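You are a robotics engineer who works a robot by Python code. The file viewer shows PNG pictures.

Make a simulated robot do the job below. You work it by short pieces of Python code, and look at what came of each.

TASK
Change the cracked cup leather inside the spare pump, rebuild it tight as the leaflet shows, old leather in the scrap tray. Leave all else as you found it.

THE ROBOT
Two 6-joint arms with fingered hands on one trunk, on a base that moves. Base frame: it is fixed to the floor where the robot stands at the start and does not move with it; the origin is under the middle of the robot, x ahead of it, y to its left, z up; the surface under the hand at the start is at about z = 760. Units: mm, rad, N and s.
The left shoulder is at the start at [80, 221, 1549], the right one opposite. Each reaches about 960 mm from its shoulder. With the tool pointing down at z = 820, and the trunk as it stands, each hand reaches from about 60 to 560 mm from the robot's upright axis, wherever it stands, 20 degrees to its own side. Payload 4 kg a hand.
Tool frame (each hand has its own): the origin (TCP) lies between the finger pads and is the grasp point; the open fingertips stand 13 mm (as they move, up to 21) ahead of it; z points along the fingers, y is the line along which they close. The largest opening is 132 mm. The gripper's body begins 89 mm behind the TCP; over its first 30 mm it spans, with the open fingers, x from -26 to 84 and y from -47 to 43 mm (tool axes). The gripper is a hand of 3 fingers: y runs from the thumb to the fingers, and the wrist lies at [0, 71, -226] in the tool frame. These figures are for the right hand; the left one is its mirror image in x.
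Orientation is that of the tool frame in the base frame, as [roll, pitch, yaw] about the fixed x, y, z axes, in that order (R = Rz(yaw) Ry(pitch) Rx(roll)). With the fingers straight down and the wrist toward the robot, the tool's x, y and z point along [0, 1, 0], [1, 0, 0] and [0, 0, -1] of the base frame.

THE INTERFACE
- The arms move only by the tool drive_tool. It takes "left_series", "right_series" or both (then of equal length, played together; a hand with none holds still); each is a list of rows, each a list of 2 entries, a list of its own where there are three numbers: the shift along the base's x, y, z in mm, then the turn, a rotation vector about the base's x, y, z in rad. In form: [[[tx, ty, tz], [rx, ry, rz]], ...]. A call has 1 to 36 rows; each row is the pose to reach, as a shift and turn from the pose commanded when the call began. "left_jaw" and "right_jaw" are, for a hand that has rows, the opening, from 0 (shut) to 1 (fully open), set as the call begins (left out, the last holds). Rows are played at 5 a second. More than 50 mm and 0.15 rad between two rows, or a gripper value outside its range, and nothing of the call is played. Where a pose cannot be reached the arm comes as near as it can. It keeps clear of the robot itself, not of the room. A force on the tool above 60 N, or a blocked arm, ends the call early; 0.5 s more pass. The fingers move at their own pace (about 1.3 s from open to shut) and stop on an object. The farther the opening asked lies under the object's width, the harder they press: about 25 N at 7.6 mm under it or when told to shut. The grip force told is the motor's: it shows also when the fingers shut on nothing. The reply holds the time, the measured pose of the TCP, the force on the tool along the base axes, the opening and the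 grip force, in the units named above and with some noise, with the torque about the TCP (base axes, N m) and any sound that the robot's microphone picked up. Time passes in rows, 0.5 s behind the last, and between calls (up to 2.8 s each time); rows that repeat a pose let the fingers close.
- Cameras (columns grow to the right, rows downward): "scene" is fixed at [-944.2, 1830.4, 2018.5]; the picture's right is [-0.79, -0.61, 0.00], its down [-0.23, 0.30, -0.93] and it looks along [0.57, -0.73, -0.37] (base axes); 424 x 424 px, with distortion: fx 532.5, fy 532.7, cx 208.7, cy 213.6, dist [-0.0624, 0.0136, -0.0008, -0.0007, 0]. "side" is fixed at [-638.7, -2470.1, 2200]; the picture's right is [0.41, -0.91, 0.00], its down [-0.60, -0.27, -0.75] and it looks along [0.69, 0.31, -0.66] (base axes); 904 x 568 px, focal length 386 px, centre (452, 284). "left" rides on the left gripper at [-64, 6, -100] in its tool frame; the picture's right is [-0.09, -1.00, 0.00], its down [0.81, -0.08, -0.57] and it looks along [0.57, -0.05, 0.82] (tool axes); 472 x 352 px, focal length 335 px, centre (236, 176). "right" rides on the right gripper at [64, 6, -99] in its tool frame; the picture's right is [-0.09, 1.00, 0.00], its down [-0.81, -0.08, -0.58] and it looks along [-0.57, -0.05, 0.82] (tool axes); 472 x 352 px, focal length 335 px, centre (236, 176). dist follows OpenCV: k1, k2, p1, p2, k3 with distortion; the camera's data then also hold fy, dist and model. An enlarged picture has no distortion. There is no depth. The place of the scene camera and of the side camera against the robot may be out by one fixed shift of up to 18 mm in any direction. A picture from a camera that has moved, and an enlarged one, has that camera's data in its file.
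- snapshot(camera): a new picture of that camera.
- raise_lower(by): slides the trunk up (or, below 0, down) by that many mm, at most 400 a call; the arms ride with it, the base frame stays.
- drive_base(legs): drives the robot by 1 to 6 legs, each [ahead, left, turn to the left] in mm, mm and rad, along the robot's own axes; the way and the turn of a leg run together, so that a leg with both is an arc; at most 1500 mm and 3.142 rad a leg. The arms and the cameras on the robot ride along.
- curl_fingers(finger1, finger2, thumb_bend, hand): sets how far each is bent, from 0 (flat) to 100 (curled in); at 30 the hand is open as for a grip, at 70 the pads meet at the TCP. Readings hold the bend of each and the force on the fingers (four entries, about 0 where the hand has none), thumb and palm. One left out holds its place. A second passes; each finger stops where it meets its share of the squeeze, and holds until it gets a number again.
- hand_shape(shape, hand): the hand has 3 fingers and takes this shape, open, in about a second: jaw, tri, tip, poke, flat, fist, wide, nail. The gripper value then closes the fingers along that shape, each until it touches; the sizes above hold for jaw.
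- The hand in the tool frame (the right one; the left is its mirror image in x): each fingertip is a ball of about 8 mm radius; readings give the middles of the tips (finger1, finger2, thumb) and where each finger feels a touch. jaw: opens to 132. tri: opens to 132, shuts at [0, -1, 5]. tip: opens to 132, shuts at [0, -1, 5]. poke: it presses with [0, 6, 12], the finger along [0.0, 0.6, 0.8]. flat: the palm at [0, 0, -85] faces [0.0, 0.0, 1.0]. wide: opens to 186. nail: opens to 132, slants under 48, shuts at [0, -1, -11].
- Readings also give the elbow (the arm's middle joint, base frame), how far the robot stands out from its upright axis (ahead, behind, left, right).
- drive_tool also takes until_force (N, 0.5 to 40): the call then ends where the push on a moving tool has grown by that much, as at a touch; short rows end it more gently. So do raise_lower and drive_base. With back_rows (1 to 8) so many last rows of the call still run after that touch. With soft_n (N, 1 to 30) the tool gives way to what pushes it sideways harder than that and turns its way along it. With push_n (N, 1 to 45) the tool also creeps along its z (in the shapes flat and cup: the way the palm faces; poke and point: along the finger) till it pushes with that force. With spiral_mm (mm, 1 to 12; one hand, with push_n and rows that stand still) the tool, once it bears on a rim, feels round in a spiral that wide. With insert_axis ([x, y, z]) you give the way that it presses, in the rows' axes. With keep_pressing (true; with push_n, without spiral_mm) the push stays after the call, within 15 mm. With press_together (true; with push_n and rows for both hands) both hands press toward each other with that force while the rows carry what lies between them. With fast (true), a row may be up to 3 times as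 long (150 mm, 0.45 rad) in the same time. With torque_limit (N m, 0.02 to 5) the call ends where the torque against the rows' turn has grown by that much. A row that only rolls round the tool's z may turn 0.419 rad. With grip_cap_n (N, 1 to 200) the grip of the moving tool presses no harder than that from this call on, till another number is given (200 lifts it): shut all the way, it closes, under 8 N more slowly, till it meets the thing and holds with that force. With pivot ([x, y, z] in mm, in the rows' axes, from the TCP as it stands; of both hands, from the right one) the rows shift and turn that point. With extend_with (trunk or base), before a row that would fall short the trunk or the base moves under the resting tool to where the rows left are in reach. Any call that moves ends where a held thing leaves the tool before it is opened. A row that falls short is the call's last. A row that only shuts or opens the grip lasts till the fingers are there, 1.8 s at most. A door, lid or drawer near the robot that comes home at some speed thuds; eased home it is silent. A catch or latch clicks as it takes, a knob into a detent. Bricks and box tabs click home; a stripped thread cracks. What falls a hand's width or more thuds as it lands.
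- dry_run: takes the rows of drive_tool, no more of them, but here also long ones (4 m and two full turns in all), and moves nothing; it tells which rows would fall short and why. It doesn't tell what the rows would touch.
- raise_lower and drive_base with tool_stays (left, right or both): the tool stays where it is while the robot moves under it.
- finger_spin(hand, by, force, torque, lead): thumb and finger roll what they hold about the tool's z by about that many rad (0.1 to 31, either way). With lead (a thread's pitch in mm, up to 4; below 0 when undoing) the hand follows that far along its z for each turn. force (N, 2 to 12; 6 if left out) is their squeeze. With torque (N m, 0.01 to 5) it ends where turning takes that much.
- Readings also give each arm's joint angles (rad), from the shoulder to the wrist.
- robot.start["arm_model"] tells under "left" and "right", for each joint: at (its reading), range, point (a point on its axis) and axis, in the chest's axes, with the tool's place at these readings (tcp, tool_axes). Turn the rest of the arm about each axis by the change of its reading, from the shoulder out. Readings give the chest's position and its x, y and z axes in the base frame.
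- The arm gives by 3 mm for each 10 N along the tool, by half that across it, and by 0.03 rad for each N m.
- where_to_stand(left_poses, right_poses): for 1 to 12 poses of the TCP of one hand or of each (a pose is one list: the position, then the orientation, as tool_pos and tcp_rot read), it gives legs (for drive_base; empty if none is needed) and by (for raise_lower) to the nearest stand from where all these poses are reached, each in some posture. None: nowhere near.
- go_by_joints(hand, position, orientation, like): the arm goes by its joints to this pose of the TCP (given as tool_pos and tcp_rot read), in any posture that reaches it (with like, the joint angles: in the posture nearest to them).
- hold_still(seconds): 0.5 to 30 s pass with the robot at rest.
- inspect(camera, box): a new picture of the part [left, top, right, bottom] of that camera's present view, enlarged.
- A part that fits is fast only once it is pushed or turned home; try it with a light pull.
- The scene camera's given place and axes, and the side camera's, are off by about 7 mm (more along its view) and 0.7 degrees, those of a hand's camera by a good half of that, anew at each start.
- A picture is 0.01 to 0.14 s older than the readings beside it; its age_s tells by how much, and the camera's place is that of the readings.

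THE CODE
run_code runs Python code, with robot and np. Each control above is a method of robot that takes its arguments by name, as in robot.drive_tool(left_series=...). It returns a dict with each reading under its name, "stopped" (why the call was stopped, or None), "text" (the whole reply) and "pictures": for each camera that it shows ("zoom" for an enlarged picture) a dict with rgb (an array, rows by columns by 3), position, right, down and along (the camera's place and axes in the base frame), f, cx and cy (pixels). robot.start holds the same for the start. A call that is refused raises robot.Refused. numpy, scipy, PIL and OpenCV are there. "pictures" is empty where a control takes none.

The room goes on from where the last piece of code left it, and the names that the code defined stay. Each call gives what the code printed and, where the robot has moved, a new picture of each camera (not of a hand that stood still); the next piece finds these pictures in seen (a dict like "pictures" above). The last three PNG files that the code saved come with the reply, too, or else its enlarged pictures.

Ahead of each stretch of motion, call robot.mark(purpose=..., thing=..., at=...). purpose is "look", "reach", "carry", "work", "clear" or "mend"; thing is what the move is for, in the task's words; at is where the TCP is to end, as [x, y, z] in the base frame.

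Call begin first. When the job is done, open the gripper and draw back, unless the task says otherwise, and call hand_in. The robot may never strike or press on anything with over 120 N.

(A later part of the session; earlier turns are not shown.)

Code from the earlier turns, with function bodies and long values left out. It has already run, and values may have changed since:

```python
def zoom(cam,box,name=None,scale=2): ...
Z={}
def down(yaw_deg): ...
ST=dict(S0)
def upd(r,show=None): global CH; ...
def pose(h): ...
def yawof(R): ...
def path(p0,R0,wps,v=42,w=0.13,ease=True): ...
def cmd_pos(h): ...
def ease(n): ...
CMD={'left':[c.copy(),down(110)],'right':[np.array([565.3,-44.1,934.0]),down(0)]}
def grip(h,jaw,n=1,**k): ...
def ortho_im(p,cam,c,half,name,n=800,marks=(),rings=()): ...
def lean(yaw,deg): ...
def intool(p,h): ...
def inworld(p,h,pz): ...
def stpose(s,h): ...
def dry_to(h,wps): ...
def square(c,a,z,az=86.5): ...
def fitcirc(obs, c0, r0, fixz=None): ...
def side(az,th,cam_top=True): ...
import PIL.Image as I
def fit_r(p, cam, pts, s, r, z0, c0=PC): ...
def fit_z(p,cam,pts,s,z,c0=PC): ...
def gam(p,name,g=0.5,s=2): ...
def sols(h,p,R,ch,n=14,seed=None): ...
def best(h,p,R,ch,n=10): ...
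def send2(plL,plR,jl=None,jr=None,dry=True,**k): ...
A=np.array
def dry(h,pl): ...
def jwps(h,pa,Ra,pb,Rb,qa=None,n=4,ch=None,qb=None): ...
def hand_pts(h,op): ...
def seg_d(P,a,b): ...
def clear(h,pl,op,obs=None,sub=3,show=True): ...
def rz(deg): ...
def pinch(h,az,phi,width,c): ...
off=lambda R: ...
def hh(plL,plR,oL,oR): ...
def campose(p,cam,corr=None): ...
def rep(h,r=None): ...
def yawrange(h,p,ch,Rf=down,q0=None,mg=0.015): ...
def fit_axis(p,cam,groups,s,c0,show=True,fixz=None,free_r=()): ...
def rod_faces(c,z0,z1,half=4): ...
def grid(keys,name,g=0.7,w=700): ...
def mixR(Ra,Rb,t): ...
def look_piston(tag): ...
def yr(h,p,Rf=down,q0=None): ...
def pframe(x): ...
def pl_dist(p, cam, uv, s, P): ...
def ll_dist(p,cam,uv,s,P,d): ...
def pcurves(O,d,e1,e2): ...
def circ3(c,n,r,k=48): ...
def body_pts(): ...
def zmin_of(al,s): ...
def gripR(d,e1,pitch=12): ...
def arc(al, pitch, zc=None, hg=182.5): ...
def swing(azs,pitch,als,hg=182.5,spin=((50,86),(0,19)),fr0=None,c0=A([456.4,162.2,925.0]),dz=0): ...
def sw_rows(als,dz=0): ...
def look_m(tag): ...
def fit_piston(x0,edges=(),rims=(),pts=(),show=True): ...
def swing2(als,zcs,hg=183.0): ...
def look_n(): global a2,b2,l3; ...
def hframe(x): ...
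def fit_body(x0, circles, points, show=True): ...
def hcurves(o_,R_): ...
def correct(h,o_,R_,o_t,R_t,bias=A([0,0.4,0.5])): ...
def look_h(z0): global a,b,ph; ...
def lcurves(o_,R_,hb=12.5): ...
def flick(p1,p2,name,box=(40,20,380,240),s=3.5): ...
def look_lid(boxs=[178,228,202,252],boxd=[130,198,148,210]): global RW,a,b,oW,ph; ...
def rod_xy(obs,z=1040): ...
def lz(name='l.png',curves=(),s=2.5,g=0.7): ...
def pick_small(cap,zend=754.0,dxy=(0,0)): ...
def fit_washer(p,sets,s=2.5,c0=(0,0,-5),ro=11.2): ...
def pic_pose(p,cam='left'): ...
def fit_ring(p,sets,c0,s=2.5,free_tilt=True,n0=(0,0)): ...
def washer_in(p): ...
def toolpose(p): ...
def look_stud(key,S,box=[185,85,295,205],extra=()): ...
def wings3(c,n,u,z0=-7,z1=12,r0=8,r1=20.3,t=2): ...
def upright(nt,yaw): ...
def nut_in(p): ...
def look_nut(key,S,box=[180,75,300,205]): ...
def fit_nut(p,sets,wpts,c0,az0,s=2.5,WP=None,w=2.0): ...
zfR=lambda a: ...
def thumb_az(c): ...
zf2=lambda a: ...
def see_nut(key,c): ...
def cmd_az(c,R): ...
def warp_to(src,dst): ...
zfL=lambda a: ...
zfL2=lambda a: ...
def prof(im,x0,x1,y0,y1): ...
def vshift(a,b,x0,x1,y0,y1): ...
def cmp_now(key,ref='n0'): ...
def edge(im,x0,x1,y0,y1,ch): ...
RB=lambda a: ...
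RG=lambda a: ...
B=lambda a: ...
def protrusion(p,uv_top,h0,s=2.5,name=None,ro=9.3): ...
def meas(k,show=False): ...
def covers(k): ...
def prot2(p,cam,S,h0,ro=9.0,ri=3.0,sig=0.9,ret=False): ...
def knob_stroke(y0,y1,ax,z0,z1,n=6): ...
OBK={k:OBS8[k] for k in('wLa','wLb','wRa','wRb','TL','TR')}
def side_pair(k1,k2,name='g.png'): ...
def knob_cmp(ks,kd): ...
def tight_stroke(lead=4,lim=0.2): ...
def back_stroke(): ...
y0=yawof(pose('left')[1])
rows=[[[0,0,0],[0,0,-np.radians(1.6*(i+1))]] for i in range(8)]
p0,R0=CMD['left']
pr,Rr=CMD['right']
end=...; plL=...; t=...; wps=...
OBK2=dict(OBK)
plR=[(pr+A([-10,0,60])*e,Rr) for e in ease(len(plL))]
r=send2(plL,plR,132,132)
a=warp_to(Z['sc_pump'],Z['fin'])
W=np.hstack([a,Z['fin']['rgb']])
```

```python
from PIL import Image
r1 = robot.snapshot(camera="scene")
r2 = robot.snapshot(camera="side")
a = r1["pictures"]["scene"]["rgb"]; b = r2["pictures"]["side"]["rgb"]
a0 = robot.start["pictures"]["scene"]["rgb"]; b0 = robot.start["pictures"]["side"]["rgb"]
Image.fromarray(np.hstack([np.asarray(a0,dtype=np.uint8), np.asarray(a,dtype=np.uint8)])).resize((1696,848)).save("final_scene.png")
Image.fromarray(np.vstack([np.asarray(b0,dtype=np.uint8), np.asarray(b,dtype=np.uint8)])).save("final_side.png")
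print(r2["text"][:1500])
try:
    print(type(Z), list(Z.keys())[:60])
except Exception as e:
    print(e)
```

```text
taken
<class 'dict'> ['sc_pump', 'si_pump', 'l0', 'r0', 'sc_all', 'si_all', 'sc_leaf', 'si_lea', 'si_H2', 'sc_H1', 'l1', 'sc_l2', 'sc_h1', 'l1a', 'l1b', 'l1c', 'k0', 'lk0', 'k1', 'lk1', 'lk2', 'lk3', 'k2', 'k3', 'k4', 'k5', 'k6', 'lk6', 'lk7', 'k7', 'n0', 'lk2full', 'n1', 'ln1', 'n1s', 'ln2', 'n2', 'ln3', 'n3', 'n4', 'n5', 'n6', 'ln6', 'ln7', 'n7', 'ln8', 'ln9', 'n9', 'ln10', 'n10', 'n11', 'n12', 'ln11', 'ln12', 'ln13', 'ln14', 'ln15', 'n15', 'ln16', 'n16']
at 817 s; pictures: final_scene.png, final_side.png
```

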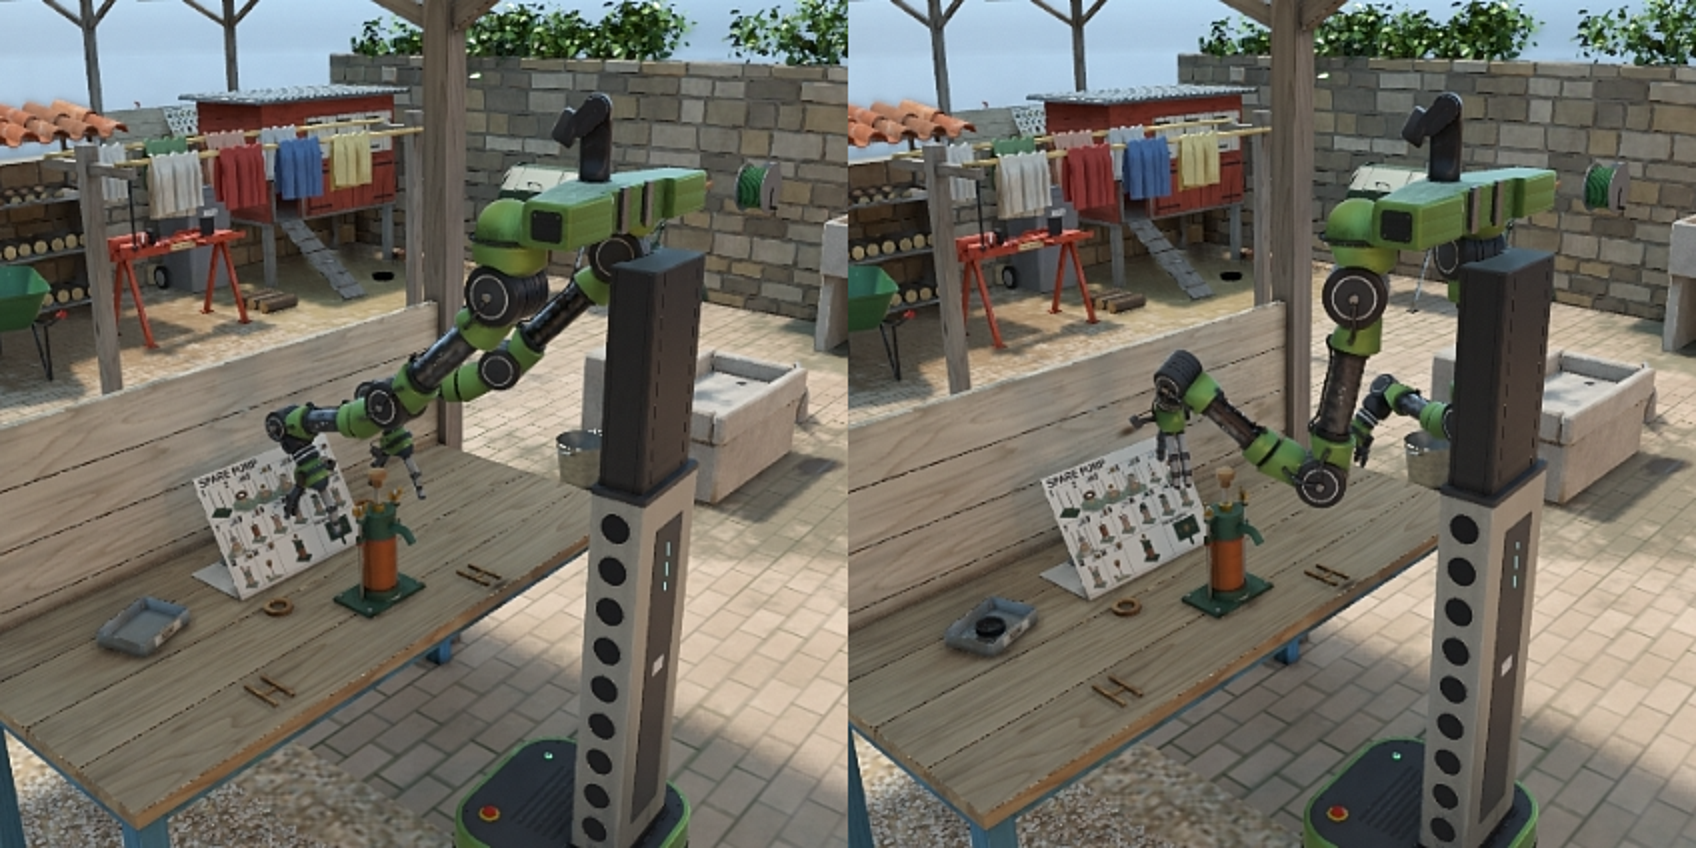

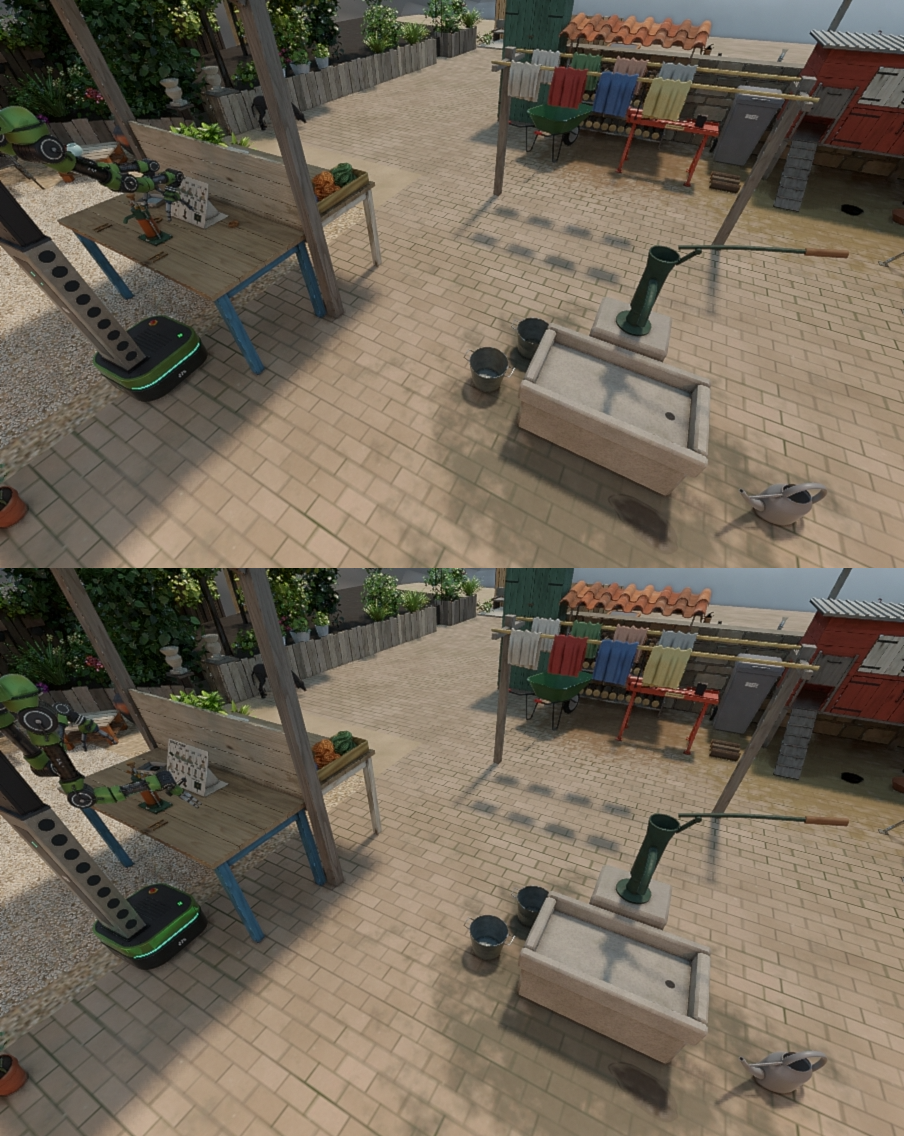

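```python
r = robot.inspect(camera="scene", box=[30,210,270,370])
z = r["pictures"]["zoom"]["rgb"]
Image.fromarray(np.asarray(z,dtype=np.uint8)).save("final_bench.png")
try:
    z0 = Z['sc_all']['rgb'] if isinstance(Z['sc_all'],dict) else Z['sc_all']
    Image.fromarray(np.asarray(z0,dtype=np.uint8)).save("start_bench.png")
except Exception as e:
    print(e)
try:
    z0 = Z['sc_leaf']['rgb'] if isinstance(Z['sc_leaf'],dict) else Z['sc_leaf']
    Image.fromarray(np.asarray(z0,dtype=np.uint8)).save("leaf.png")
except Exception as e:
    print(e)
```

```text
at 817 s; pictures: final_bench.png, start_bench.png, leaf.png
```

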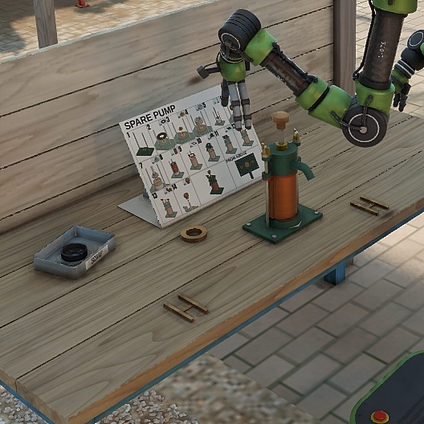

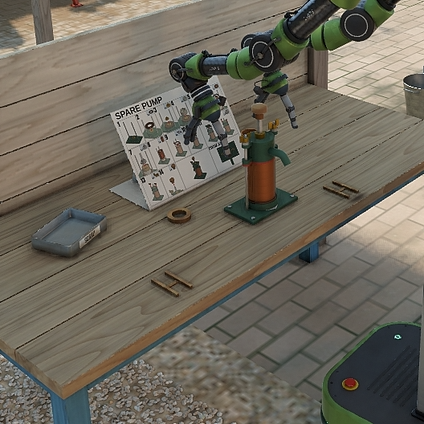

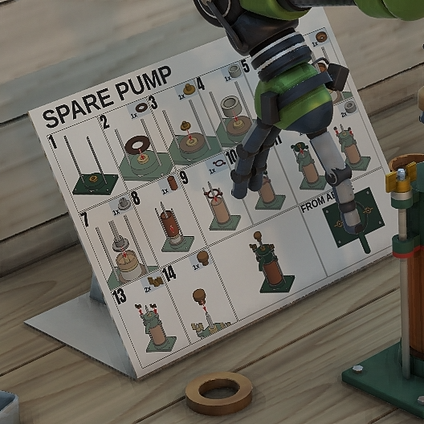

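```python
def _rgb(x):
    return np.asarray(x['rgb'] if isinstance(x,dict) else x, dtype=np.uint8)
ims=[_rgb(robot.start["pictures"][c]) for c in ("left","right")]
Image.fromarray(np.hstack(ims)).resize((1888,704)).save("st_hands.png")
def sheet(keys,name,h=560):
    out=[]
    for k in keys:
        im=Image.fromarray(_rgb(Z[k])); w=int(im.width*h/im.height)
        out.append(np.asarray(im.resize((w,h))))
    Image.fromarray(np.hstack(out)).save(name)
sheet(['si_all','si_lea'],"st_side.png")
sheet(['sc_pump','si_pump','sc_H1'],"st_pump.png")
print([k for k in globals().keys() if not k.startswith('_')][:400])
```

```text
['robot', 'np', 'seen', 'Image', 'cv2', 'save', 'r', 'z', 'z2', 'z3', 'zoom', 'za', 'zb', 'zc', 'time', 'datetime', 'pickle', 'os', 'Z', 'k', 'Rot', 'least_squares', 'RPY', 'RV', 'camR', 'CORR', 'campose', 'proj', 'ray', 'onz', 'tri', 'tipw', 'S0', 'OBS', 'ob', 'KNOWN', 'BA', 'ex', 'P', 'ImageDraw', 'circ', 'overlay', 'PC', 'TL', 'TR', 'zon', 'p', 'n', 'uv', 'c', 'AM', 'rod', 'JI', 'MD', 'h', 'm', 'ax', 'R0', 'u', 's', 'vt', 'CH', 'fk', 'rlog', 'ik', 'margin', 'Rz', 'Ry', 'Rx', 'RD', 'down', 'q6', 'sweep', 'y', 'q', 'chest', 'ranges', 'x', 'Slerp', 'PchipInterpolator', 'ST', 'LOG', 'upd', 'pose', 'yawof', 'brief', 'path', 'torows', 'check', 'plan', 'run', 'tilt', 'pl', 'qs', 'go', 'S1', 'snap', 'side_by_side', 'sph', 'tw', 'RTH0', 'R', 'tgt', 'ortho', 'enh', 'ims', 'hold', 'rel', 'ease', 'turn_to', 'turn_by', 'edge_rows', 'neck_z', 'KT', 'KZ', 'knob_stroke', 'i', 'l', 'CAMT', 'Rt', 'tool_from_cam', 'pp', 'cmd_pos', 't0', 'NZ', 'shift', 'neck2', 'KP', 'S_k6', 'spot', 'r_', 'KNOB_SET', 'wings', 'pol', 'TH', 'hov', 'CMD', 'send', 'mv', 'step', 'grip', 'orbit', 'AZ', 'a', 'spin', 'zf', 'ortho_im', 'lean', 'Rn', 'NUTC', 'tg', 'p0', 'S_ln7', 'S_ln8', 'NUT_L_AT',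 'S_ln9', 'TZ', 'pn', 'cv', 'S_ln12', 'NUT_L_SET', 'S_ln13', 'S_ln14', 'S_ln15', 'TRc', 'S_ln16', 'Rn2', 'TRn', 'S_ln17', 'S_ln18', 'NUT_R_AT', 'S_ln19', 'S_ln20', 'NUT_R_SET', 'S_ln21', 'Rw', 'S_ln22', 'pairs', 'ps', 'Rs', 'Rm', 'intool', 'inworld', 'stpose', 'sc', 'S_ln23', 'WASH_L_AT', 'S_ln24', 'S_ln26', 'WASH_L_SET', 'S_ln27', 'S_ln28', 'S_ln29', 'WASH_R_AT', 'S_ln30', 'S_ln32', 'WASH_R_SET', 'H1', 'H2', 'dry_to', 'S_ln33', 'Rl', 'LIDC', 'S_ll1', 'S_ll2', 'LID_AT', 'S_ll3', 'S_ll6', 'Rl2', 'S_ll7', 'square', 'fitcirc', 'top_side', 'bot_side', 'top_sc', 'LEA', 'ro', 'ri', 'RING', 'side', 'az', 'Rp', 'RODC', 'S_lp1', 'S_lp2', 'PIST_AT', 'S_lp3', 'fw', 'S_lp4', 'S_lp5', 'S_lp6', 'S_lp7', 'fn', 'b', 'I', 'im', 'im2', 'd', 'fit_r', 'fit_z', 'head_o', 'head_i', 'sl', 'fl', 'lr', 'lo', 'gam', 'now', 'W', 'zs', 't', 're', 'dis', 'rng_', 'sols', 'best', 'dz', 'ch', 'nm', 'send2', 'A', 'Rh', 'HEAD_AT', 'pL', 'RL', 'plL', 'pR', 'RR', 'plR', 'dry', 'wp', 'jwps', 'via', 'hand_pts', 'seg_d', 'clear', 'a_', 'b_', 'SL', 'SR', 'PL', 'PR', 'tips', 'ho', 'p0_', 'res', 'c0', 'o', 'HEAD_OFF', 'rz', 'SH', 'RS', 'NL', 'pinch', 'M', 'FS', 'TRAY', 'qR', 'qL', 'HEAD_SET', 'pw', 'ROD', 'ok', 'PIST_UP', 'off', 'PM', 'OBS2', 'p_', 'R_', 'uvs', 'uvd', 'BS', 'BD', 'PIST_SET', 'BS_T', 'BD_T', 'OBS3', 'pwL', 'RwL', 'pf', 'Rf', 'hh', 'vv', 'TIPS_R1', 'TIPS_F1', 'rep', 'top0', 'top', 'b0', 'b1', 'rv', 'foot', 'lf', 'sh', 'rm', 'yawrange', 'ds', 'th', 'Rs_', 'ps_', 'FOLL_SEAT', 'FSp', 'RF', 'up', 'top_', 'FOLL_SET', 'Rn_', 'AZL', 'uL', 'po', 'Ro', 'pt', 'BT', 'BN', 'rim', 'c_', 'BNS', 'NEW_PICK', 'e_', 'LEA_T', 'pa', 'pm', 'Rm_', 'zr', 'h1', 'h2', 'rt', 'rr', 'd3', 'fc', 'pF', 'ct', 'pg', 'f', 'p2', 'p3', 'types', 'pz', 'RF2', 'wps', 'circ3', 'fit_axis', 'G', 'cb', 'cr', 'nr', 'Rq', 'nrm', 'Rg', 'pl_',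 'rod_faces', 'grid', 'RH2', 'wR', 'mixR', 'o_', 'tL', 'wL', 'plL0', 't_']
at 817 s; pictures: st_hands.png, st_side.png
```

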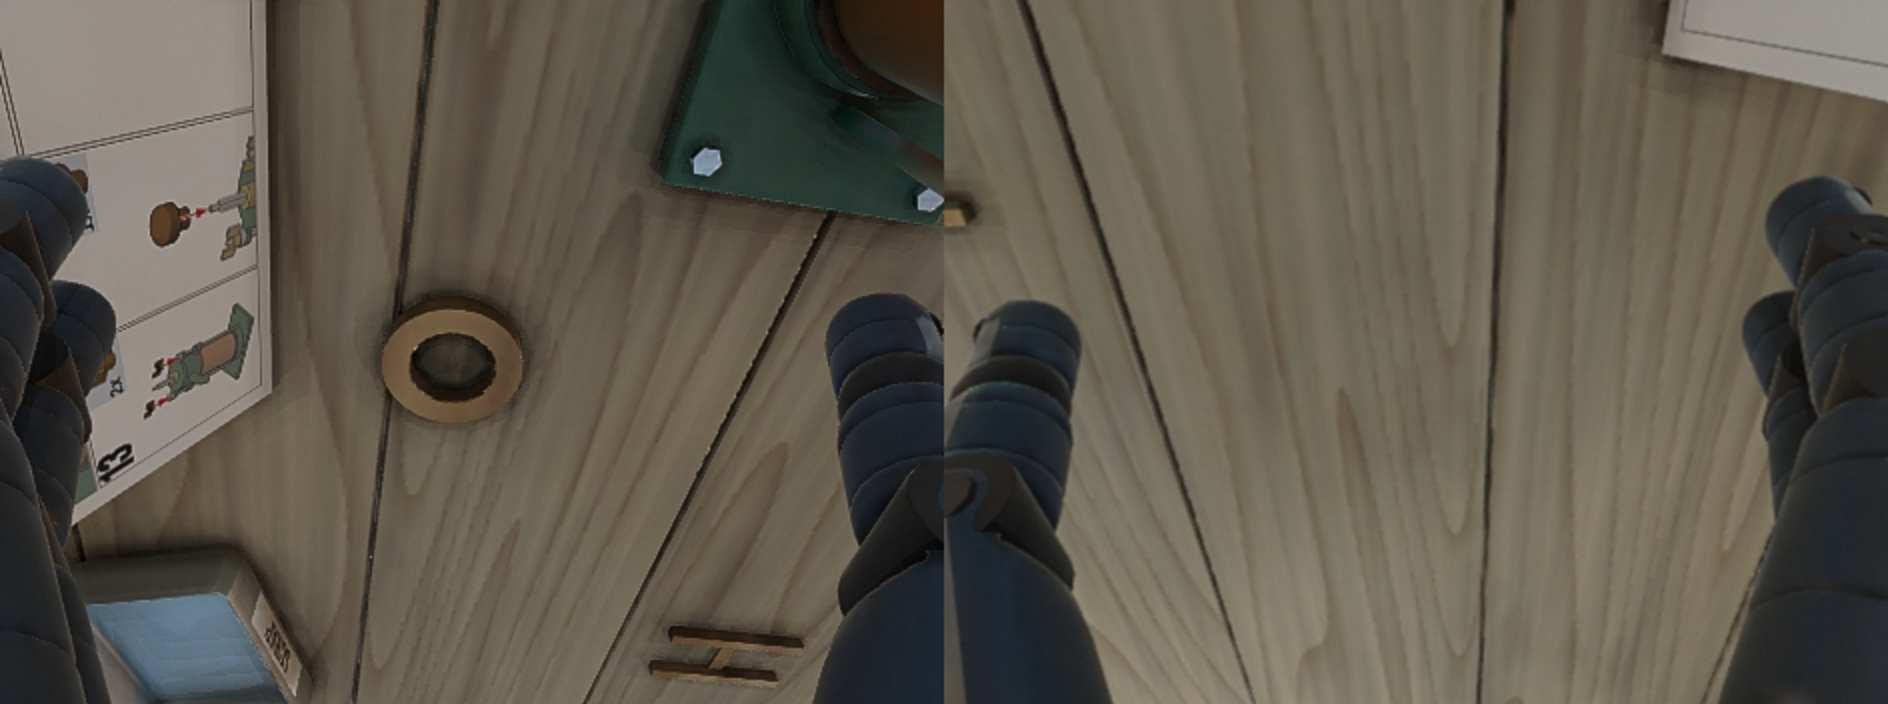

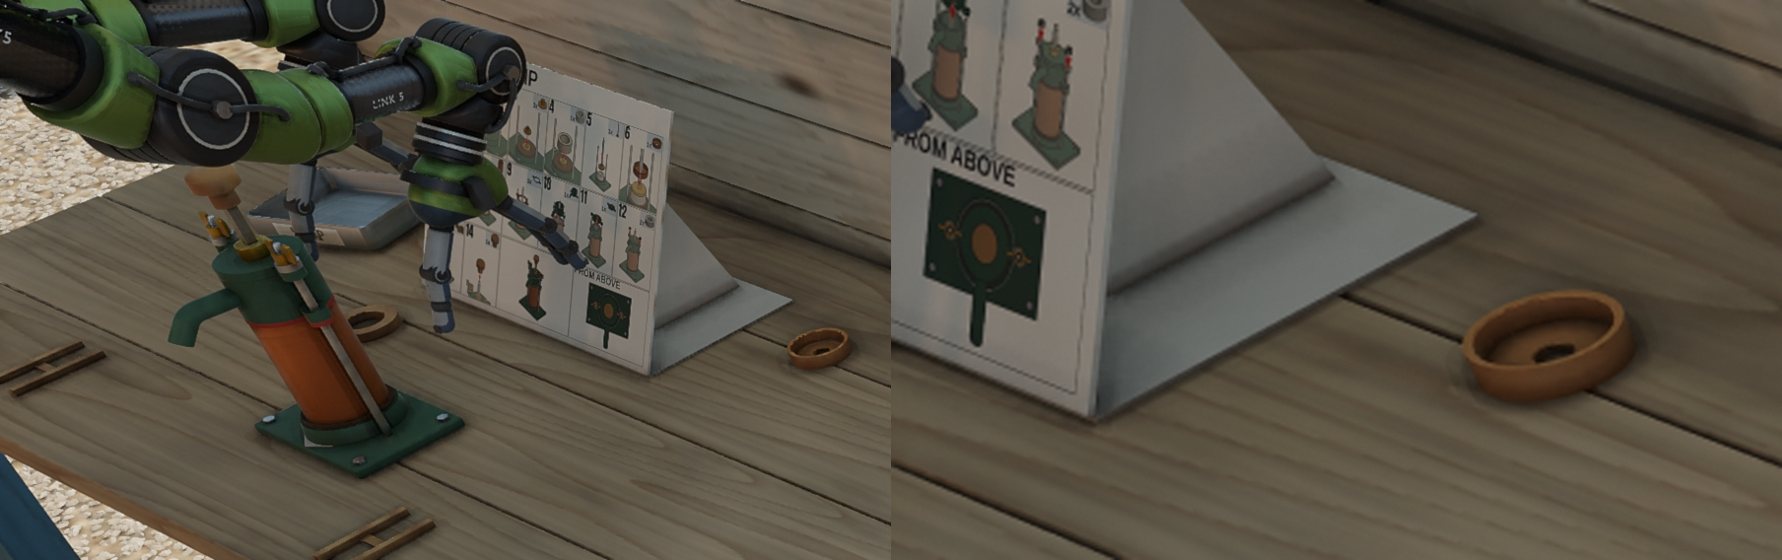

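```python
r = robot.inspect(camera="side", box=[110,160,270,270])
Image.fromarray(_rgb(r["pictures"]["zoom"])).save("final_side_zoom.png")
```

```text
at 817 s; pictures: final_side_zoom.png
```

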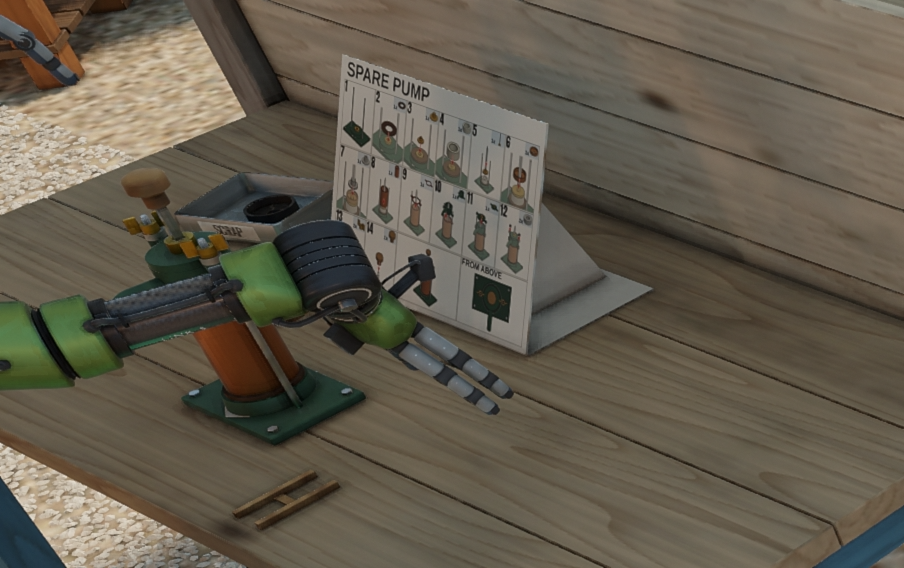

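Request:
hand_in()

```text
Handed in.
```

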